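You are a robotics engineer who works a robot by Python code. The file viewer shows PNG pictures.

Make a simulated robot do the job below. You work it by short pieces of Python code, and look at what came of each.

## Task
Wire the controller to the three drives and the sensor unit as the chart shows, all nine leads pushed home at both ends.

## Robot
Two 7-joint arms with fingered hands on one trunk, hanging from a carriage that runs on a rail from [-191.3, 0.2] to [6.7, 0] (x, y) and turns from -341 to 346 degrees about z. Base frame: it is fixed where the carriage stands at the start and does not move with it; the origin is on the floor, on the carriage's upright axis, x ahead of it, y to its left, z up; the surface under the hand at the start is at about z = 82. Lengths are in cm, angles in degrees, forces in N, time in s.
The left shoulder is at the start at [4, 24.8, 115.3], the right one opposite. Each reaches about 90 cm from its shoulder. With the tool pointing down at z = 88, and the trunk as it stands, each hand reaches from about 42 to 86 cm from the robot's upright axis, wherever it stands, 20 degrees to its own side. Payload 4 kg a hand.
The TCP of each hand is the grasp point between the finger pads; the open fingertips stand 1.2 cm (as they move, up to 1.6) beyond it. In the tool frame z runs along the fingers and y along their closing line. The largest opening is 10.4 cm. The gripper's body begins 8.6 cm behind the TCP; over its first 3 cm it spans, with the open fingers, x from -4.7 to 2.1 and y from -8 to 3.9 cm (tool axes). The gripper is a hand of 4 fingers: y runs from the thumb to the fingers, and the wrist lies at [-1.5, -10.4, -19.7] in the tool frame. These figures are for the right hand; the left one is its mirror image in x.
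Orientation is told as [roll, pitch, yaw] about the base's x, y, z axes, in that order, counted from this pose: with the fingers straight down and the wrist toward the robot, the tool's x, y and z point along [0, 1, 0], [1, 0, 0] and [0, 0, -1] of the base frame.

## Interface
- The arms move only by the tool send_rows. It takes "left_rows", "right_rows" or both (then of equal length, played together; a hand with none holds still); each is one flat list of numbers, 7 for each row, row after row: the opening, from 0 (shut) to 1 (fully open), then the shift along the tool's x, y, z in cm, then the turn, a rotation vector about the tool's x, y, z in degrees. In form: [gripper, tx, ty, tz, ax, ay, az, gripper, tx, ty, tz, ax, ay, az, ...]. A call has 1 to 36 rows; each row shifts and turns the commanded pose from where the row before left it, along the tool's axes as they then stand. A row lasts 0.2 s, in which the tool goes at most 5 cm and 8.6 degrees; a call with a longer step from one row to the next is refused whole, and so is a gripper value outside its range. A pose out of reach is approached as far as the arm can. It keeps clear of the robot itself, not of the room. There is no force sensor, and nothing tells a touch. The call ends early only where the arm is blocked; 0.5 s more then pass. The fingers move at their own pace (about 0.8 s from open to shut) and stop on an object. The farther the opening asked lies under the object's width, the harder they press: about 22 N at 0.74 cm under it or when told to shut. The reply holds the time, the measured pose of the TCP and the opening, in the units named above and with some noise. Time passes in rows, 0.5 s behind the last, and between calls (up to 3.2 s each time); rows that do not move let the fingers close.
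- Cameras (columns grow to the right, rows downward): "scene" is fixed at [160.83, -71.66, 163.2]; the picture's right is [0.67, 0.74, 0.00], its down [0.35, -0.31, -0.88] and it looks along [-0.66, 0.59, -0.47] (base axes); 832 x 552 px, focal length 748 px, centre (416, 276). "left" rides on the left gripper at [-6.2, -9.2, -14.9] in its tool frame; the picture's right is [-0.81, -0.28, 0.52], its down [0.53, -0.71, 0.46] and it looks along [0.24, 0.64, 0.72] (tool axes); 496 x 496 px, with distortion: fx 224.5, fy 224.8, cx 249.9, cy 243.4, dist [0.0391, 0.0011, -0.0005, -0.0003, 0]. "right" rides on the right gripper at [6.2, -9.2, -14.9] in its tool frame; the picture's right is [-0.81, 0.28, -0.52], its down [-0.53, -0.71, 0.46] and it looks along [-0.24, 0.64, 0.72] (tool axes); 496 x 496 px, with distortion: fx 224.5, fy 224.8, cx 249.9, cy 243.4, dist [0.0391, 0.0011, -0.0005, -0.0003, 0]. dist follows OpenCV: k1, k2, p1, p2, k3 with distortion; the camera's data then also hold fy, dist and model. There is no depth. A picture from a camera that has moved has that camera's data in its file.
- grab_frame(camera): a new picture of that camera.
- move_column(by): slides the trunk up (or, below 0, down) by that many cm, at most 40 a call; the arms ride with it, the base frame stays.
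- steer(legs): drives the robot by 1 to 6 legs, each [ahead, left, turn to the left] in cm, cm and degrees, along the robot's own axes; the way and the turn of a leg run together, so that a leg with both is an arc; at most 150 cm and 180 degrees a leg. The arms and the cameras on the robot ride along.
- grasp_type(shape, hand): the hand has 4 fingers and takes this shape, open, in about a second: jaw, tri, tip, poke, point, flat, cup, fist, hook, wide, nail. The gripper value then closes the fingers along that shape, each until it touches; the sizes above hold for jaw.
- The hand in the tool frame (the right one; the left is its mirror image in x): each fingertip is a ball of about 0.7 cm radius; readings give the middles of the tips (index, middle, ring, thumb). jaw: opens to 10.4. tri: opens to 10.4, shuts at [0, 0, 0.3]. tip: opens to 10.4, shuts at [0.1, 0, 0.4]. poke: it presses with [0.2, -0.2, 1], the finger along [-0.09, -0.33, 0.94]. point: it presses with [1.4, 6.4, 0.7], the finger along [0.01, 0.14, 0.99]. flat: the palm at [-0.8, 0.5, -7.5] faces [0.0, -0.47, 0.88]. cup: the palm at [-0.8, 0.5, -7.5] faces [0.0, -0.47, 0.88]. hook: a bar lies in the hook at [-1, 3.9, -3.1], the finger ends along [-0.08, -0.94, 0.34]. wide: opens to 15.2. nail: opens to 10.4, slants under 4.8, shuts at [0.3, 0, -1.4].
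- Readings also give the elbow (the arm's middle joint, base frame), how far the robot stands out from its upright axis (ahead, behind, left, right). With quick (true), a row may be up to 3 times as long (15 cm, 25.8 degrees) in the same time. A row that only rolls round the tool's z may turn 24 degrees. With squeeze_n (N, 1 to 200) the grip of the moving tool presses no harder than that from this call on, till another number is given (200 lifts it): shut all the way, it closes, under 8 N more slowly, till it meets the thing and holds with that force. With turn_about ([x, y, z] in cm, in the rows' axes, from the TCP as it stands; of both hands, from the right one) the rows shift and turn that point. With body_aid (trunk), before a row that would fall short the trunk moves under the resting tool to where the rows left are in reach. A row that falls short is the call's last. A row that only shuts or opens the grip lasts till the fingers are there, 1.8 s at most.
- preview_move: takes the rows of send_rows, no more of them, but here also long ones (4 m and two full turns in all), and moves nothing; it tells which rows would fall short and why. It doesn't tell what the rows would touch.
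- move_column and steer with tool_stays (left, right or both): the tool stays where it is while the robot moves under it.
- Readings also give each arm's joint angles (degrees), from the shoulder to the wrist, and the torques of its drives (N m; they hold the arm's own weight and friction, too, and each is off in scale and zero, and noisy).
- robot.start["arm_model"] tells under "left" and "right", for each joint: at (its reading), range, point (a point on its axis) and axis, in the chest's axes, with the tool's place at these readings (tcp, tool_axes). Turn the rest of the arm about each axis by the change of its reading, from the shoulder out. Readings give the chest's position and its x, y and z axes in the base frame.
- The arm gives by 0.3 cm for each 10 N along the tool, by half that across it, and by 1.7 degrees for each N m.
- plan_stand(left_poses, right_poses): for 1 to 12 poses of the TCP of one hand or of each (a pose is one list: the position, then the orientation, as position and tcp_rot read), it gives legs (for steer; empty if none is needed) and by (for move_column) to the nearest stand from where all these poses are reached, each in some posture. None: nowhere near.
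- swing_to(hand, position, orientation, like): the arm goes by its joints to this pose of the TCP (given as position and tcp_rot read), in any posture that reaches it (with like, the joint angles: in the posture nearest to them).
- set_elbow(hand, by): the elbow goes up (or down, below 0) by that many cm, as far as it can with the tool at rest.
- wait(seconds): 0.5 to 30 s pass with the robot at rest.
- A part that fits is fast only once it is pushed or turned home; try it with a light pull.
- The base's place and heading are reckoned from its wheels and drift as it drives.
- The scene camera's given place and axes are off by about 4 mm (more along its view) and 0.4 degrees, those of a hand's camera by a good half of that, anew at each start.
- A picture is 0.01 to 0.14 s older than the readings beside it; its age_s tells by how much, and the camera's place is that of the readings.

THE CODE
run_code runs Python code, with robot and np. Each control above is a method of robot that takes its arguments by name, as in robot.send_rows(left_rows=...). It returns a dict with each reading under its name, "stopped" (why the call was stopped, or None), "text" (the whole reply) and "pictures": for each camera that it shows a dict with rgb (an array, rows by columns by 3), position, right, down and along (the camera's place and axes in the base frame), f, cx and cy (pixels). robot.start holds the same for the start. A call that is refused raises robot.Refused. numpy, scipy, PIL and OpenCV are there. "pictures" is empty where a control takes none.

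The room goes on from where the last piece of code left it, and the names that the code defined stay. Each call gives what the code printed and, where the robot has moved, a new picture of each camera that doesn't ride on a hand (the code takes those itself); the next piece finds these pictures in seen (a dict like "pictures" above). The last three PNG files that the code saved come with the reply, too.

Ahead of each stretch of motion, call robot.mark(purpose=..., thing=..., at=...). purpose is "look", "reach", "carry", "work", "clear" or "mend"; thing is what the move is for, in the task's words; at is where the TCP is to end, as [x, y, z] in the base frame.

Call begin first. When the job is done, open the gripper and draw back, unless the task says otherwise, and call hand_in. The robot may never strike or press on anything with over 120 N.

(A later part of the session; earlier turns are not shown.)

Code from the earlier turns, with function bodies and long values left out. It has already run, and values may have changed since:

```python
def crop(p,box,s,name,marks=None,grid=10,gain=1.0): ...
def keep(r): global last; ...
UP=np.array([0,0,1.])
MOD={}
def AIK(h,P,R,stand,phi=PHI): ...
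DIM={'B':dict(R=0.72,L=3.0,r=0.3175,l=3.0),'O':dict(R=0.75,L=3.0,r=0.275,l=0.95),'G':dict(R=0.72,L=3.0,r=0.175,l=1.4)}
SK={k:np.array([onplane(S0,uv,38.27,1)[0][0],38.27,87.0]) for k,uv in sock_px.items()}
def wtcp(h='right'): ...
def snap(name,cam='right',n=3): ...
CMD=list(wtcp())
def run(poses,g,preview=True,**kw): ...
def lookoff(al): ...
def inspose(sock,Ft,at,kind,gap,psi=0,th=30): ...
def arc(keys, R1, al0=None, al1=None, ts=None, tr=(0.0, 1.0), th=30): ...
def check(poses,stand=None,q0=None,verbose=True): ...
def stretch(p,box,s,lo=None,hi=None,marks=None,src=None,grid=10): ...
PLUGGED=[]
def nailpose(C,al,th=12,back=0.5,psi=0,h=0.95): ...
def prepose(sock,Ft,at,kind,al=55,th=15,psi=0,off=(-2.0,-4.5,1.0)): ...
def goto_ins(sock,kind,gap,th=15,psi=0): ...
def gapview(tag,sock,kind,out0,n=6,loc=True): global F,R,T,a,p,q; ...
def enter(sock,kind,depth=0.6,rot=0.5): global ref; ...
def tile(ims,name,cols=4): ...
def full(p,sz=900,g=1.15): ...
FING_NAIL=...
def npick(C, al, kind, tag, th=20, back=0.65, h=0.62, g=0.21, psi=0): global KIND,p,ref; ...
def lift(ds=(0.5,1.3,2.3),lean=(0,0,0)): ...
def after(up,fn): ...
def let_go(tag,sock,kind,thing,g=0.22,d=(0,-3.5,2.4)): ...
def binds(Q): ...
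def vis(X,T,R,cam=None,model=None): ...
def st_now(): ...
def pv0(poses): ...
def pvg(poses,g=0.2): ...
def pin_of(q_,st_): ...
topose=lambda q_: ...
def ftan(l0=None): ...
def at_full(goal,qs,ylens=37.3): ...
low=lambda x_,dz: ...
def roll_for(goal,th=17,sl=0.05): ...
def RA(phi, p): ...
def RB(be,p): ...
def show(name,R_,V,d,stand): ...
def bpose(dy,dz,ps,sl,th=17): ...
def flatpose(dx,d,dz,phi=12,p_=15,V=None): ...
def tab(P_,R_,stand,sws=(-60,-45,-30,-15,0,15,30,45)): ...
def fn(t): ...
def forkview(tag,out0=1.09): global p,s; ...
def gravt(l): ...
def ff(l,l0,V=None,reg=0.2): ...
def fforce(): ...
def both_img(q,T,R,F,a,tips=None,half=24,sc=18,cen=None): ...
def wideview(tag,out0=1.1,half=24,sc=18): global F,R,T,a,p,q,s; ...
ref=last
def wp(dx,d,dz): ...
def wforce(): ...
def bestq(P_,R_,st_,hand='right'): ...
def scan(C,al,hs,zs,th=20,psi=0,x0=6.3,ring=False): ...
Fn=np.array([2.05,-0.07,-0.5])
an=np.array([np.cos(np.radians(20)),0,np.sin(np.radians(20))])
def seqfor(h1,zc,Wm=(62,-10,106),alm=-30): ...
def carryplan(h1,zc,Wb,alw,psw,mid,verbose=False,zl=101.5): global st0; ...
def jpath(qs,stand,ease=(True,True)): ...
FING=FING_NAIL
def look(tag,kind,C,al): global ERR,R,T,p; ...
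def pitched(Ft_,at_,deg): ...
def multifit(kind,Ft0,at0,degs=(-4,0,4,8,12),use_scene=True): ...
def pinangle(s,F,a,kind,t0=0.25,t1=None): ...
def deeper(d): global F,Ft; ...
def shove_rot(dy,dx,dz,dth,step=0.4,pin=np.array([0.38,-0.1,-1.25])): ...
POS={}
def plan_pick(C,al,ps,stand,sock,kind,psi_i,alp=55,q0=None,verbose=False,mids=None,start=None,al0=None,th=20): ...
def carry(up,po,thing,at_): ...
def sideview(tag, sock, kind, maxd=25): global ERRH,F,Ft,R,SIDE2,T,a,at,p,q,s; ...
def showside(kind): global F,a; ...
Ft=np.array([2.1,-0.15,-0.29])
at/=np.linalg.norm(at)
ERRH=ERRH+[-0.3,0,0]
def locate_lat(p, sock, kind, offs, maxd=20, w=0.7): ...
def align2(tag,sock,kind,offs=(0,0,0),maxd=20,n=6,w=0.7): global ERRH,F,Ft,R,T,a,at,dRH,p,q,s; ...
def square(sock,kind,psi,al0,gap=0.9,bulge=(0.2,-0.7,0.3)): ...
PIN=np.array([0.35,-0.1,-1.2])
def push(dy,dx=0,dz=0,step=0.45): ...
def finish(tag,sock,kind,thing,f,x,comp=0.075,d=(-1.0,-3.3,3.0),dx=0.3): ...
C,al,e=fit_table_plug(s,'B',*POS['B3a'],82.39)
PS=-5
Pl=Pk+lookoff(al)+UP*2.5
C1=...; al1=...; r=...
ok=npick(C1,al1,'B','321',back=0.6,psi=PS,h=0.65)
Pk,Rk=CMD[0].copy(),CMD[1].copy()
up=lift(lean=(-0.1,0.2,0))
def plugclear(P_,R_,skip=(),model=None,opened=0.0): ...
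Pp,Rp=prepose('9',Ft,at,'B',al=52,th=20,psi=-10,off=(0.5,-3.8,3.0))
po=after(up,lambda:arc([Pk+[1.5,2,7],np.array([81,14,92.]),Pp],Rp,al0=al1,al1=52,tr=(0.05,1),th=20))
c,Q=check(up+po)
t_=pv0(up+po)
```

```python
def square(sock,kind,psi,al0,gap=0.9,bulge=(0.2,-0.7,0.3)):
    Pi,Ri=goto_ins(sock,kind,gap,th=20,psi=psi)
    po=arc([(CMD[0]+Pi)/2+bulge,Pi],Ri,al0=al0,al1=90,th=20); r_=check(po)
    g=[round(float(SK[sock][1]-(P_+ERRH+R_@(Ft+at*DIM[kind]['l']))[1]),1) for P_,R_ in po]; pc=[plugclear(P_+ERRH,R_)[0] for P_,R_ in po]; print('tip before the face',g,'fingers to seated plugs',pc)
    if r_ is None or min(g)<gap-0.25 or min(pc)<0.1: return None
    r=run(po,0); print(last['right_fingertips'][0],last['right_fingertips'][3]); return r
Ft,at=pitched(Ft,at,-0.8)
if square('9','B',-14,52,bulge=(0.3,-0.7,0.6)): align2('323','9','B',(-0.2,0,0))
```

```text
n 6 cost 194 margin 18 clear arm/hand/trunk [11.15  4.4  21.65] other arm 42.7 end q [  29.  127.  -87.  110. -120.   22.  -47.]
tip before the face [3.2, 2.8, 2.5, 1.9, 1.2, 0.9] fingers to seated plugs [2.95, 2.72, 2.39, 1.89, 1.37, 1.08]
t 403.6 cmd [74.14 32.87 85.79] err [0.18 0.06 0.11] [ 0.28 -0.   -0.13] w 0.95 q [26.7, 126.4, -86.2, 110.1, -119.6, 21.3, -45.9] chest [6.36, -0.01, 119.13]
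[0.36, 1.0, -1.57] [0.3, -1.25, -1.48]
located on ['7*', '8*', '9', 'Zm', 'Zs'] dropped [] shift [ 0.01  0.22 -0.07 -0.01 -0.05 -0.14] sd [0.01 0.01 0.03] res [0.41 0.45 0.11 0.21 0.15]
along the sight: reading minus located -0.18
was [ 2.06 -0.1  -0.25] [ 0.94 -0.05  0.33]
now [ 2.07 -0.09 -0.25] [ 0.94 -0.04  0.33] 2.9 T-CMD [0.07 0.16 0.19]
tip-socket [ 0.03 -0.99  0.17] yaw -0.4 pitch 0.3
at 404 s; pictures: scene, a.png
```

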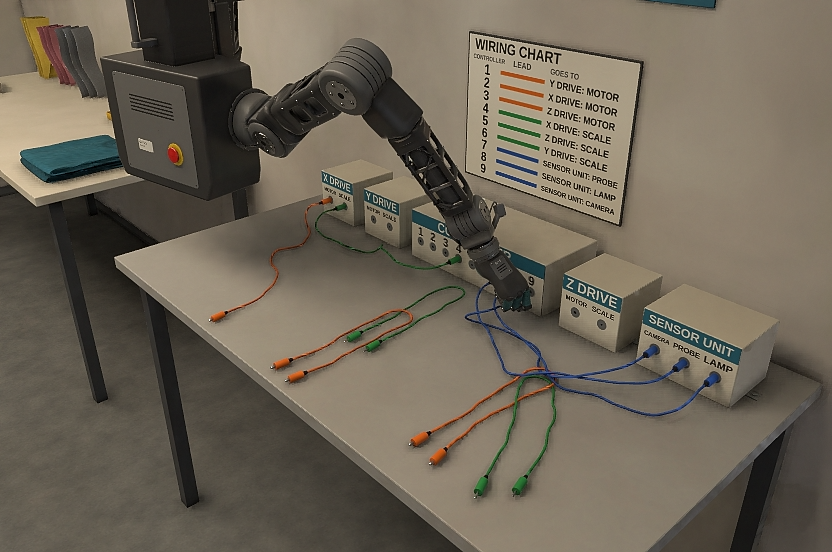

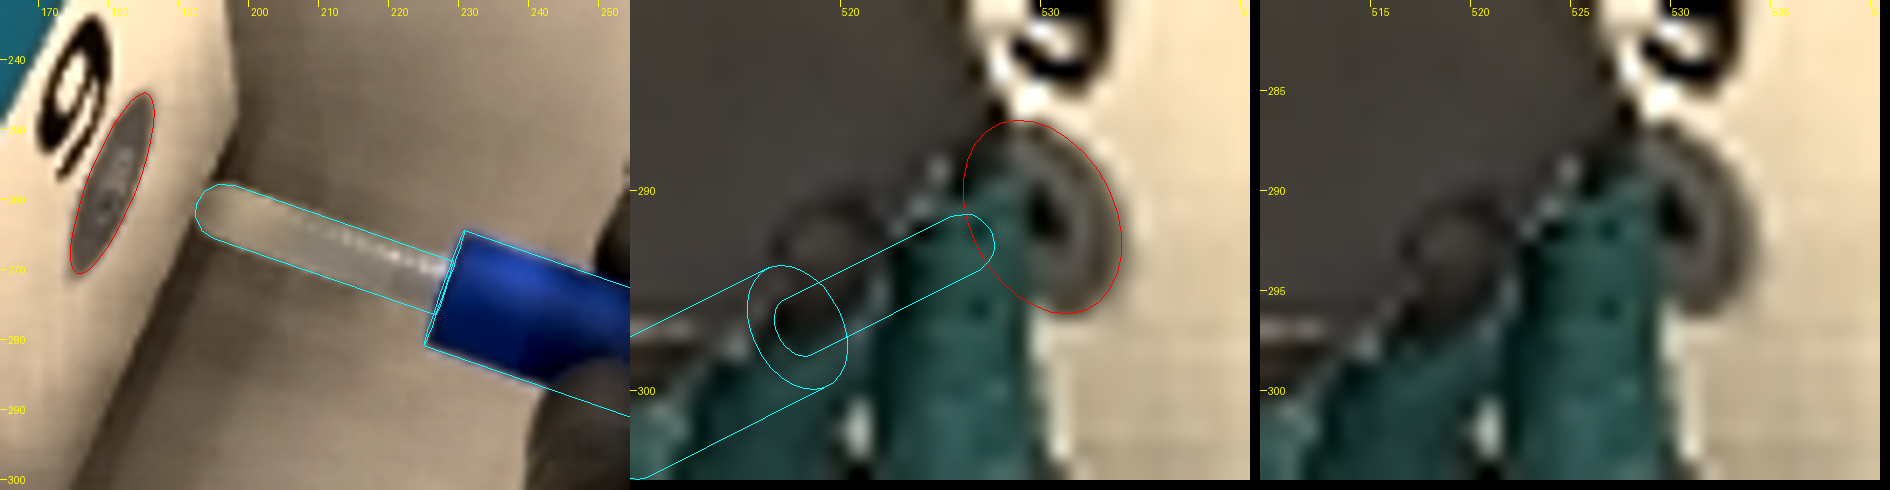

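```python
deeper(0.09)
robot.mark(purpose='work',thing='third blue lead, push the plug into controller socket 9',at=[74.1,36.9,85.7])
f=enter('9','B',depth=0.6,rot=0.5); f=ff(last,ref,PIN,0.03)[0]; print(f)
if f[1]>-4: f=push(1.8,-0.1,0.03)
x=gapview('324','9','B',1.0)
```

```text
Ft [ 2.05 -0.04 -0.17]
t 404.7 cmd [74.1  34.45 85.72] err [0.14 0.13 0.09] [ 0.04 -0.28 -0.52] w 0.95 q [25.8, 124.9, -83.5, 109.0, -118.0, 23.5, -46.7] chest [6.35, -0.01, 119.13]
F [-1.26 -0.85  1.51] [[0.36, 1.0, -1.57], [-0.69, -0.27, -5.86], [-2.55, -0.46, -6.6], [0.22, -1.29, -1.45]]
[-1.38 -0.83  2.28]
t 406.0 cmd [74.   36.25 85.75] err [ 0.2  -0.44  0.04] [-0.14  0.02 -0.27] w 0.95 q [24.6, 123.5, -80.9, 107.4, -115.0, 24.6, -49.1] chest [6.39, -0.12, 119.15]
   F [ 0.5 -6.6  0.7] tips [0.41, 1.11, -1.53] [0.25, -1.15, -1.51]
located on ['7*', '8*', '9', 'Zm'] dropped [] shift [ 0.05  0.13  0.15  0.01 -0.05 -0.12] sd [0.01 0.01 0.03] res [0.23 0.42 0.06 0.28]
camera before the face 1.53 T-CMD [ 0.18 -0.31  0.14] out, yaw, pitch [1.1  1.01 1.13]
at 406 s; pictures: scene, a.png
```

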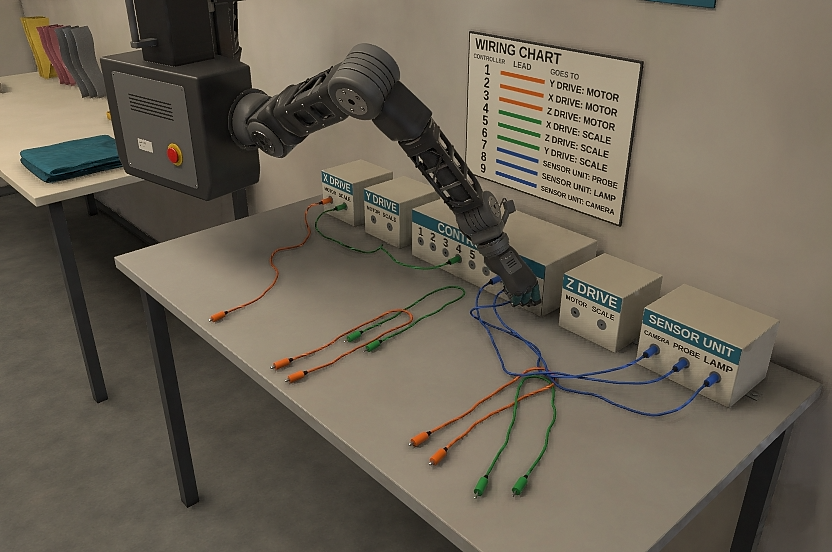

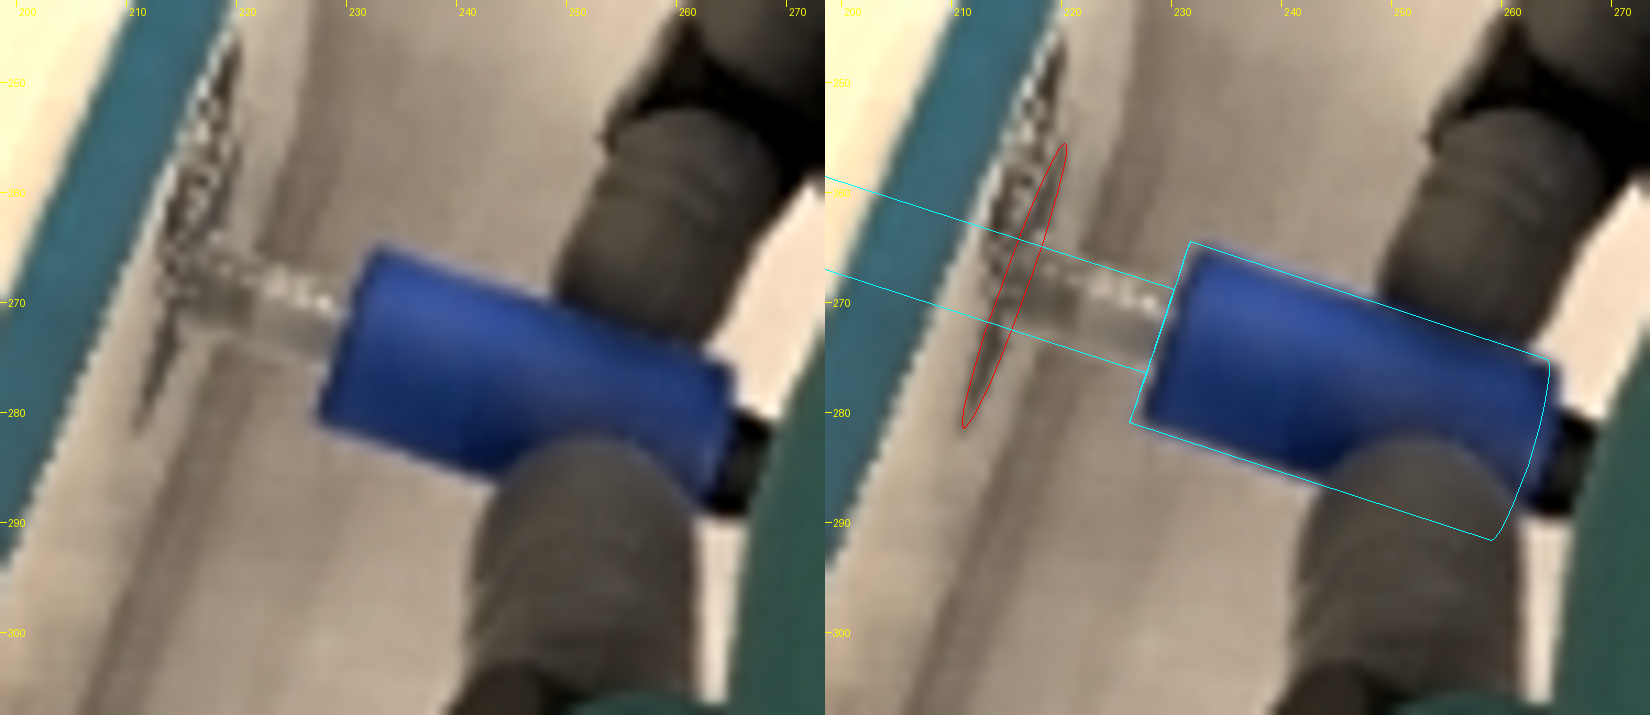

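```python
f=push(0.4,-0.08,0.02); f=push(1.35,-0.08,0.02) if f[1]>-15 else f
if f[1]>-14.5: f=push(0.25,-0.03,0)
Pn,Rn=wtcp(); x=gapview('325','9','B',0.05); print('advance since the detent view',Pn[1]-35.81)
```

```text
t 406.5 cmd [73.92 36.65 85.77] err [ 0.41 -0.67 -0.14] [-0.23  0.13 -0.35] w 0.95 q [24.5, 123.1, -80.5, 107.1, -114.5, 25.0, -49.3] chest [6.32, -0.06, 119.13]
   F [ -0.1 -11.2   1.6] tips [0.41, 1.11, -1.53] [0.14, -1.2, -1.51]
t 407.4 cmd [73.84 38.   85.79] err [ 0.32 -0.97 -0.11] [-0.43 -0.06 -0.5 ] w 0.95 q [24.0, 121.9, -78.6, 106.0, -113.2, 26.5, -50.2] chest [6.39, -0.15, 119.19]
   F [  0.7 -14.6   3. ] tips [0.41, 1.11, -1.53] [0.21, -1.22, -1.53]
camera before the face 0.45 T-CMD [ 0.45 -1.02 -0.02] out, yaw, pitch [ 0.17  2.93 -0.05]
advance since the detent view 1.221411142113972
at 407 s; pictures: scene, a.png
```

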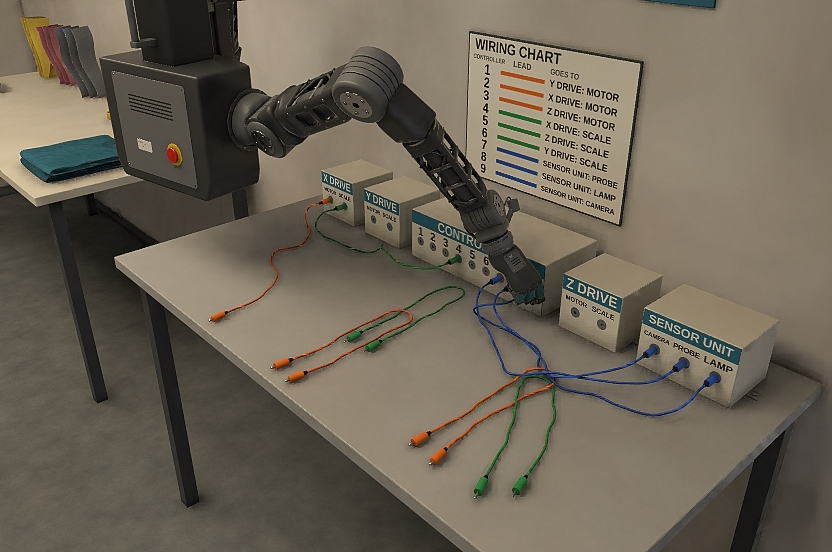

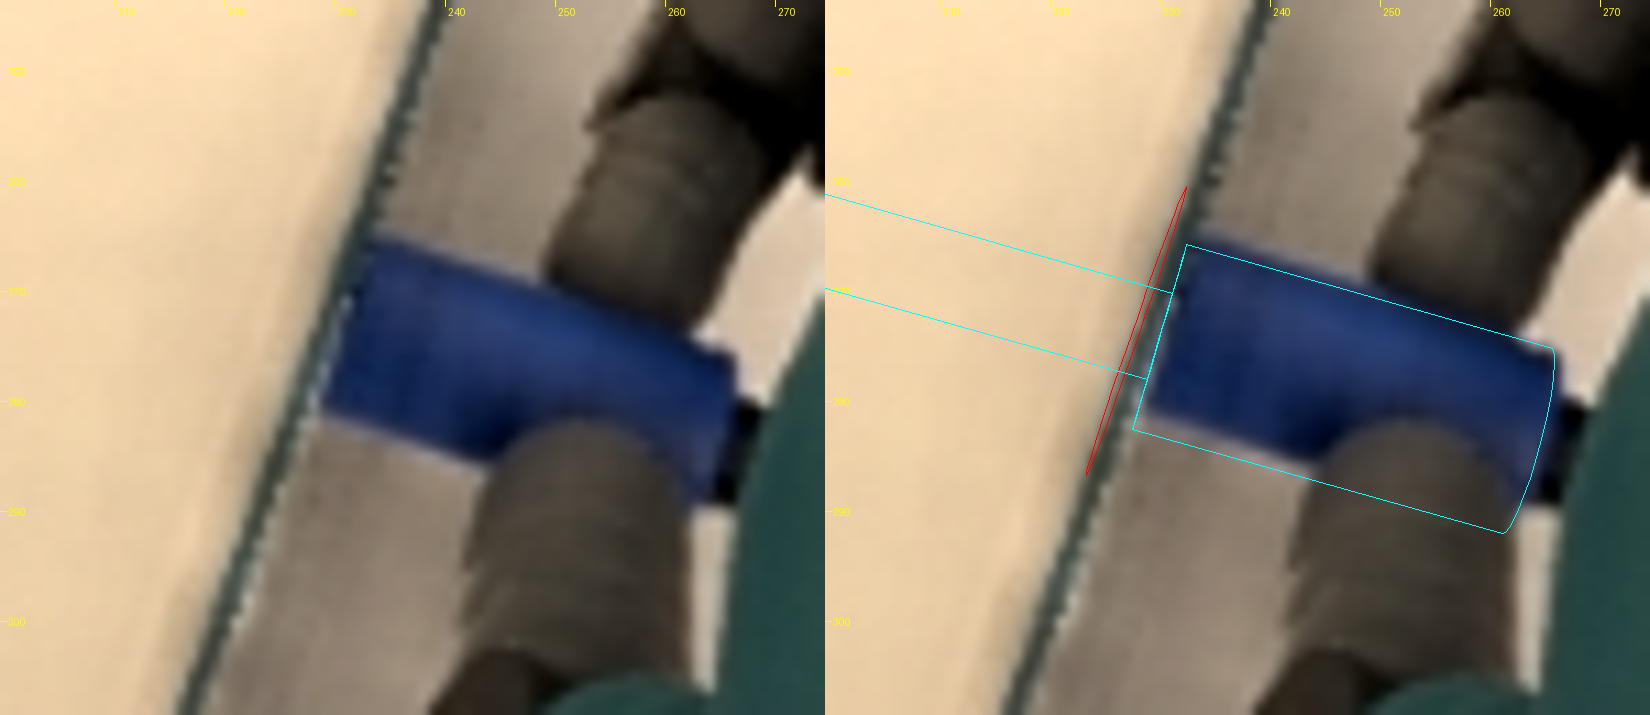

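```python
def finish(tag,sock,kind,thing,f,comp=0.075,d=(-1.0,-3.3,3.0),dx=0.3,g=0.2,pull=4.0):
    f=push(comp*(f[1]-pull),dx,0,step=0.7)
    if f[1]>1.0: o=let_go(tag,sock,kind,thing,g=g,d=d); print(PLUGGED)
    else: gapview(tag,sock,kind,0.05)
finish('326','9','B','third blue lead, plug in controller socket 9',f,dx=0.3,d=(0.7,-3.0,3.2))
```

```text
t 408.1 cmd [74.14 36.6  85.79] err [ 0.    0.38 -0.01] [ 0.25  0.01 -0.07] w 0.88 q [24.2, 122.7, -79.8, 106.6, -114.0, 25.0, -49.7] chest [6.36, 0.02, 119.33]
   F [ 2.9  1.8 -3.9] tips [0.35, 1.14, -1.4] [0.34, -1.1, -1.53]
t 409.8 cmd [74.84 33.6  88.99] err [-0.04 -0.08  0.14] [0.15 0.01 0.06] w 2.21 q [23.0, 130.3, -81.8, 110.3, -107.8, 20.5, -55.6] chest [6.35, -0.0, 119.33]
located on ['7*', '8*', 'Zm', 'Zs'] dropped [] shift [-0.06  0.08  0.11  0.01 -0.02 -0.11] sd [0.02 0.01 0.04] res [0.12 0.22 0.13 0.03]
camera before the face 3.86 T-CMD [-0.04  0.12  0.15] out, yaw, pitch [ 0.01 -0.42  0.74]
['7', '4', 'Xs', '8', 'Xm', 'lamp', 'probe', 'cam', '9']
at 410 s; pictures: scene, a.png
```

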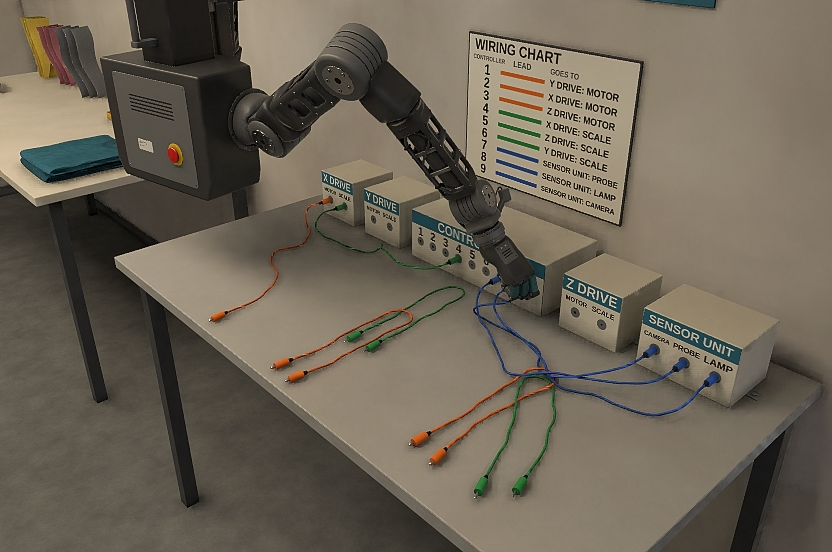

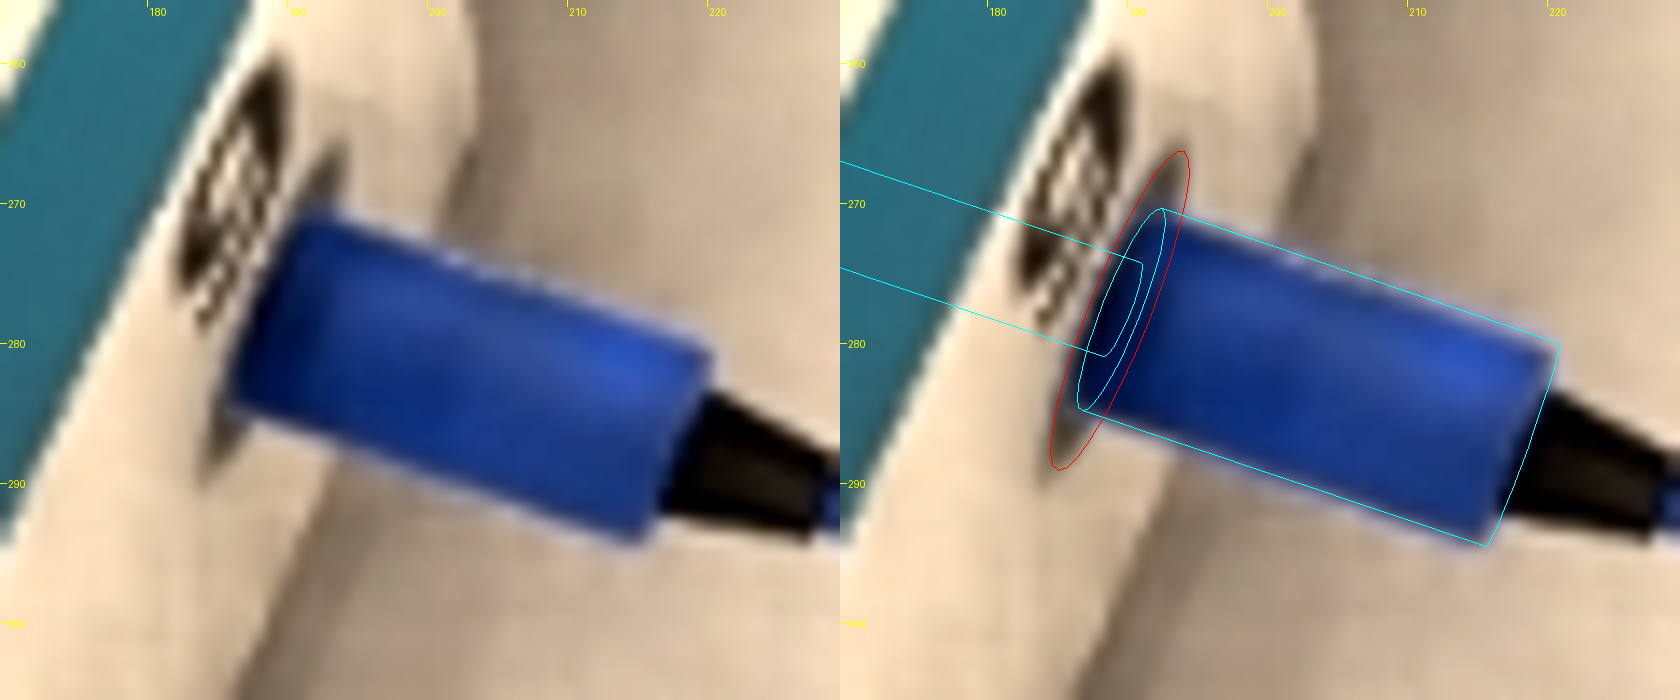

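```python
st=st_now(); hd=st[1]
def bq(P_,R_,st_):
    Q=AIK('right',P_,R_,st_)
    if len(Q)==0: return '   --   '
    Q=Q[(Q[:,2]<20)&(Q[:,5]>0)&(Q[:,0]>-40)&(Q[:,1]>-20)]
    if len(Q)==0: return '   --   '
    lo_,hi_=MOD['right']['rng'].T; m=np.minimum(Q-lo_,hi_-Q); m[:,3]=np.minimum(Q[:,3]-10,hi_[3]-Q[:,3]); i=m.min(1).argmax(); return '%3.0f(j%d)%2d'%(m[i].min(),m[i].argmin()+1,(m.min(1)>8).sum())
for h_ in (hd,88):
    print('heading',round(h_))
    zs=(102,106,110,114); print('O3a',zs)
    for ps in (-8,-11,-14): print(ps,[bq(*nailpose(POS['O3a'][0],-91,20,back=0.6,psi=ps,h=0.62),(6.35,h_,z_)) for z_ in zs])
    zs=(120,128,135,142); print(zs)
    for k in ('Zs','Zm','6','5','3','1','Ys','Ym'): print(k,[bq(*inspose(k,Fn,an,'O',-0.9,0,20),(6.35,h_,z_)) for z_ in zs])
    for k in ('O2a','O2b','G2a','G2b','O1a'): print(k,[bq(*nailpose(*POS[k],20,back=0.6,h=0.62),(6.35,h_,z_)) for z_ in zs])
p=snap('R327',n=3); s=snap('S327','scene',12); tile([stretch(s,(440,290,640,430),6,grid=20),full(p,840)],'a.png',2)
```

```text
heading 101
O3a (102, 106, 110, 114)
-8 ['   --   ', '   --   ', '   --   ', '   --   ']
-11 [' 11(j6) 6', ' 11(j6) 5', '   --   ', '   --   ']
-14 [' 18(j6)13', ' 18(j6)13', ' 18(j3)12', ' 12(j4)22']
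(120, 128, 135, 142)
Zs [' 39(j2)29', ' 39(j5)17', ' 39(j4)17', '  6(j4) 0']
Zm [' 32(j2)23', ' 21(j5)19', '  7(j3) 0', ' 10(j5) 9']
6 [' 12(j5)13', '  3(j5) 0', '   --   ', '   --   ']
5 ['  8(j4) 0', '  6(j5) 0', '   --   ', '   --   ']
3 ['  1(j4) 0', '  6(j5) 0', '  9(j5) 1', ' 14(j5) 4']
1 ['   --   ', '  9(j4) 9', ' 20(j5)10', ' 22(j5)11']
Ys ['  3(j4) 0', ' 13(j4) 8', ' 23(j6)16', ' 28(j2)15']
Ym ['  9(j4) 5', ' 14(j3) 8', ' 18(j6)12', ' 23(j2)17']
O2a [' 35(j4) 9', ' 41(j1) 2', ' 34(j1) 2', ' 48(j3) 6']
O2b [' 39(j3) 8', ' 40(j3) 1', ' 34(j3) 3', ' 45(j1) 7']
G2a [' 28(j2)17', ' 41(j2)11', ' 34(j1) 2', ' 59(j1) 5']
G2b [' 30(j2)18', ' 44(j2)14', ' 14(j3) 1', ' 53(j4) 7']
O1a ['   --   ', ' 12(j4) 1', ' 24(j4) 3', ' 38(j4) 6']
heading 88
O3a (102, 106, 110, 114)
-8 [' 13(j6)13', ' 16(j6)14', ' 16(j6)14', '   --   ']
-11 [' 19(j6)17', ' 22(j6)18', ' 24(j6)18', ' 20(j4)18']
-14 [' 24(j6)20', ' 27(j6)20', ' 30(j6)21', ' 28(j4)21']
(120, 128, 135, 142)
Zs [' 49(j2)10', ' 42(j5)15', ' 34(j4)21', '   --   ']
Zm [' 36(j5)15', ' 24(j5) 9', ' 20(j5)14', ' 17(j5)14']
6 [' 18(j4)13', '  5(j5) 0', '  4(j5) 0', '  2(j5) 0']
5 [' 14(j4)12', '  6(j5) 0', '  4(j5) 0', '  8(j5) 1']
3 ['  8(j4) 8', ' 16(j5) 8', ' 17(j2) 8', ' 19(j5) 9']
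1 ['  7(j4) 0', ' 17(j4)14', ' 22(j5)14', ' 24(j5)14']
Ys [' 12(j4) 8', ' 17(j2)11', ' 24(j6)17', ' 26(j2)17']
Ym [' 17(j3) 8', ' 17(j6)10', ' 19(j2)15', ' 24(j2)18']
O2a [' 28(j2)15', ' 40(j4) 9', ' 52(j4) 1', ' 50(j3) 5']
O2b [' 31(j2)16', ' 44(j2)10', ' 53(j1) 1', ' 51(j1) 6']
G2a [' 32(j4)20', ' 42(j4)10', '   --   ', ' 61(j6)19']
G2b [' 35(j2)20', ' 47(j2) 9', ' 49(j3) 1', ' 54(j4)20']
O1a ['   --   ', '  8(j4) 1', ' 21(j4) 3', ' 35(j4) 7']
at 410 s; pictures: a.png
```

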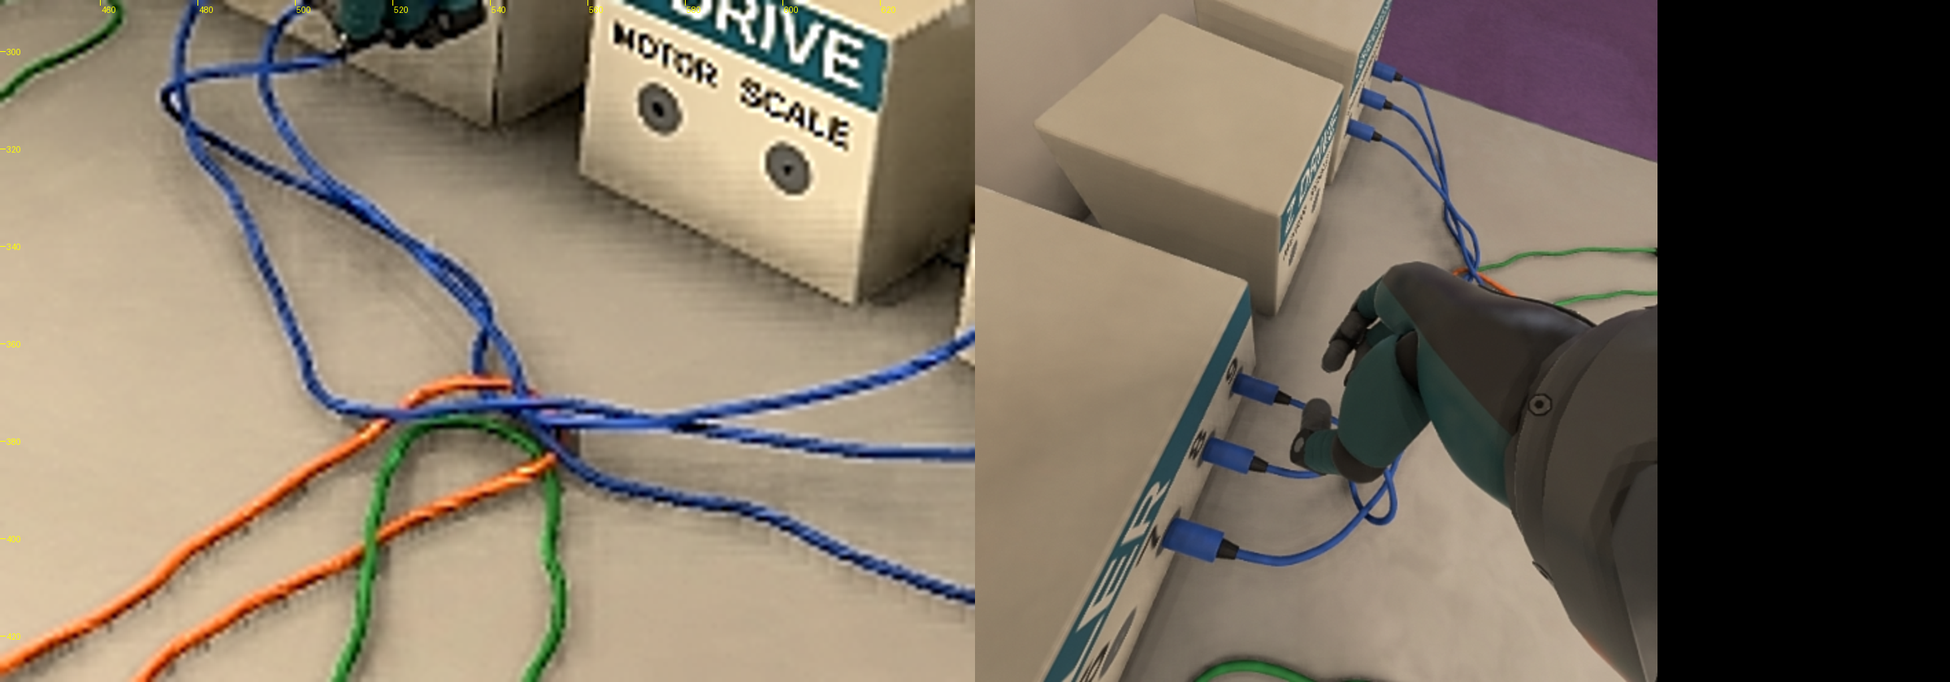

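```python
print(SK); print(POS); print(DIM)
s=snap('S_now','scene',8); full(s,1660).save('a.png')
```

```text
{'Xm': array([ 3.77, 38.8 , 86.73]), 'Xs': array([10.17, 38.8 , 86.73]), 'Ym': array([22.19, 38.81, 86.73]), 'Ys': array([28.58, 38.81, 86.73]), '1': array([40.11, 38.82, 86.73]), '2': array([44.4 , 38.82, 86.73]), '3': array([48.69, 38.82, 86.73]), '4': array([52.98, 38.83, 86.73]), '5': array([57.27, 38.83, 86.73]), '6': array([61.56, 38.83, 86.73]), '7': array([65.85, 38.83, 86.73]), '8': array([70.13, 38.84, 86.72]), '9': array([74.42, 38.84, 86.73]), 'Zm': array([86.01, 38.85, 86.72]), 'Zs': array([92.4 , 38.85, 86.73]), 'cam': array([104.17,  38.85,  86.73]), 'probe': array([110.16,  38.86,  86.73]), 'lamp': array([116.15,  38.86,  86.73])}
{'B3a': (array([78.83, -3.27, 82.39]), np.float64(-107.51009801808058)), 'B3b': (array([84.25, -3.24, 82.39]), np.float64(-97.7262501980816)), 'O3a': (array([89.69, -6.97, 82.39]), np.float64(-90.68787219749146)), 'O3b': (array([94.9 , -7.69, 82.39]), np.float64(-77.40293467330561)), 'G3a': (array([104.13,  -7.34,  82.39]), np.float64(-65.72310146308104)), 'G3b': (array([107.98,  -2.92,  82.39]), np.float64(-73.10351408739832)), 'O2a': (array([ 56.11, -11.63,  82.39]), np.float64(-94.39287818392006)), 'O2b': (array([ 61.5 , -11.97,  82.39]), np.float64(-94.75953524937646)), 'G2a': (array([57.63,  4.56, 82.39]), np.float64(-84.90618984452828)), 'G2b': (array([62.94,  5.13, 82.39]), np.float64(-85.22119164253688)), 'O1a': (array([ 32.31, -11.83,  82.39]), np.float64(-82.07054266544885))}
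{'B': {'R': 0.685, 'L': 2.75, 'r': 0.3175, 'l': 2.95}, 'O': {'R': 0.685, 'L': 2.75, 'r': 0.275, 'l': 0.95}, 'G': {'R': 0.685, 'L': 2.75, 'r': 0.175, 'l': 1.4}}
at 410 s; pictures: a.png
```

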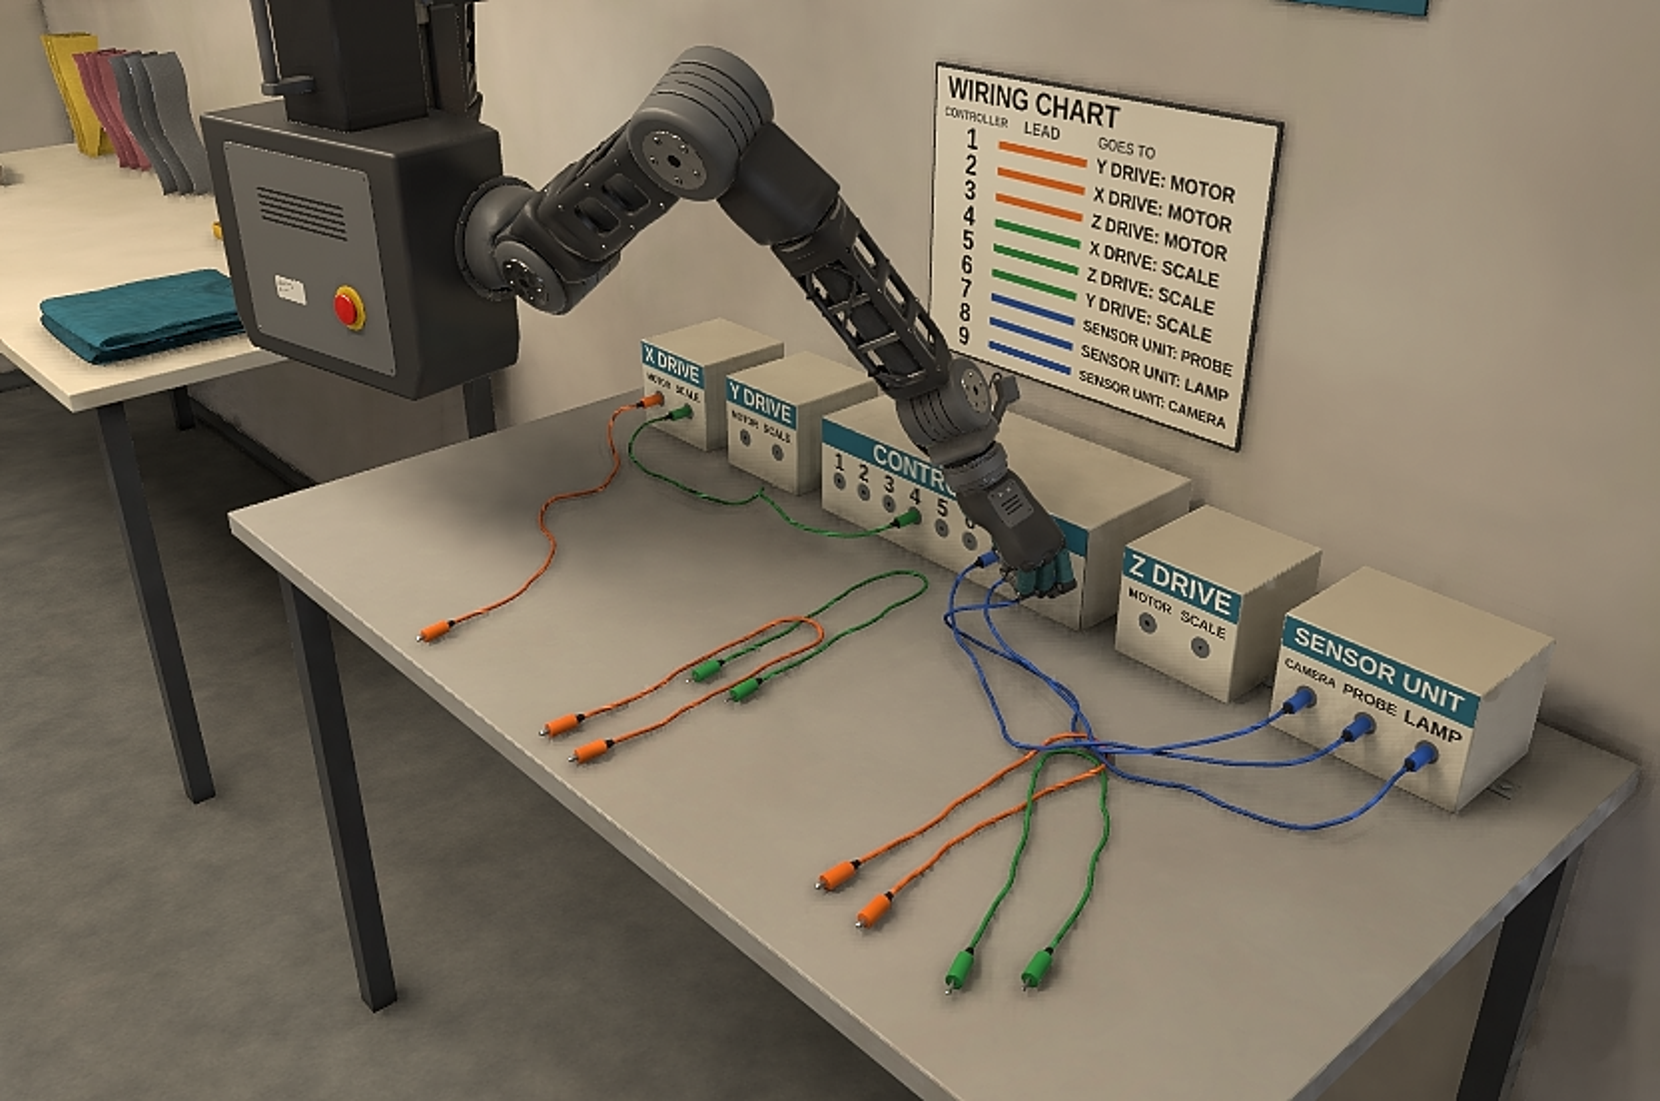

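```python
s=snap('S_now','scene',16); crop(s,(480,330,620,420),11,'a.png',gain=1.3)
import linecache
ks=[k for k in linecache.cache if 'code' in k]; print(ks[-10:])
```

```text
['code321', 'code322', 'code323', 'code324', 'code325', 'code326', 'code327', 'code328', 'code329', 'code330']
at 410 s; pictures: a.png
```

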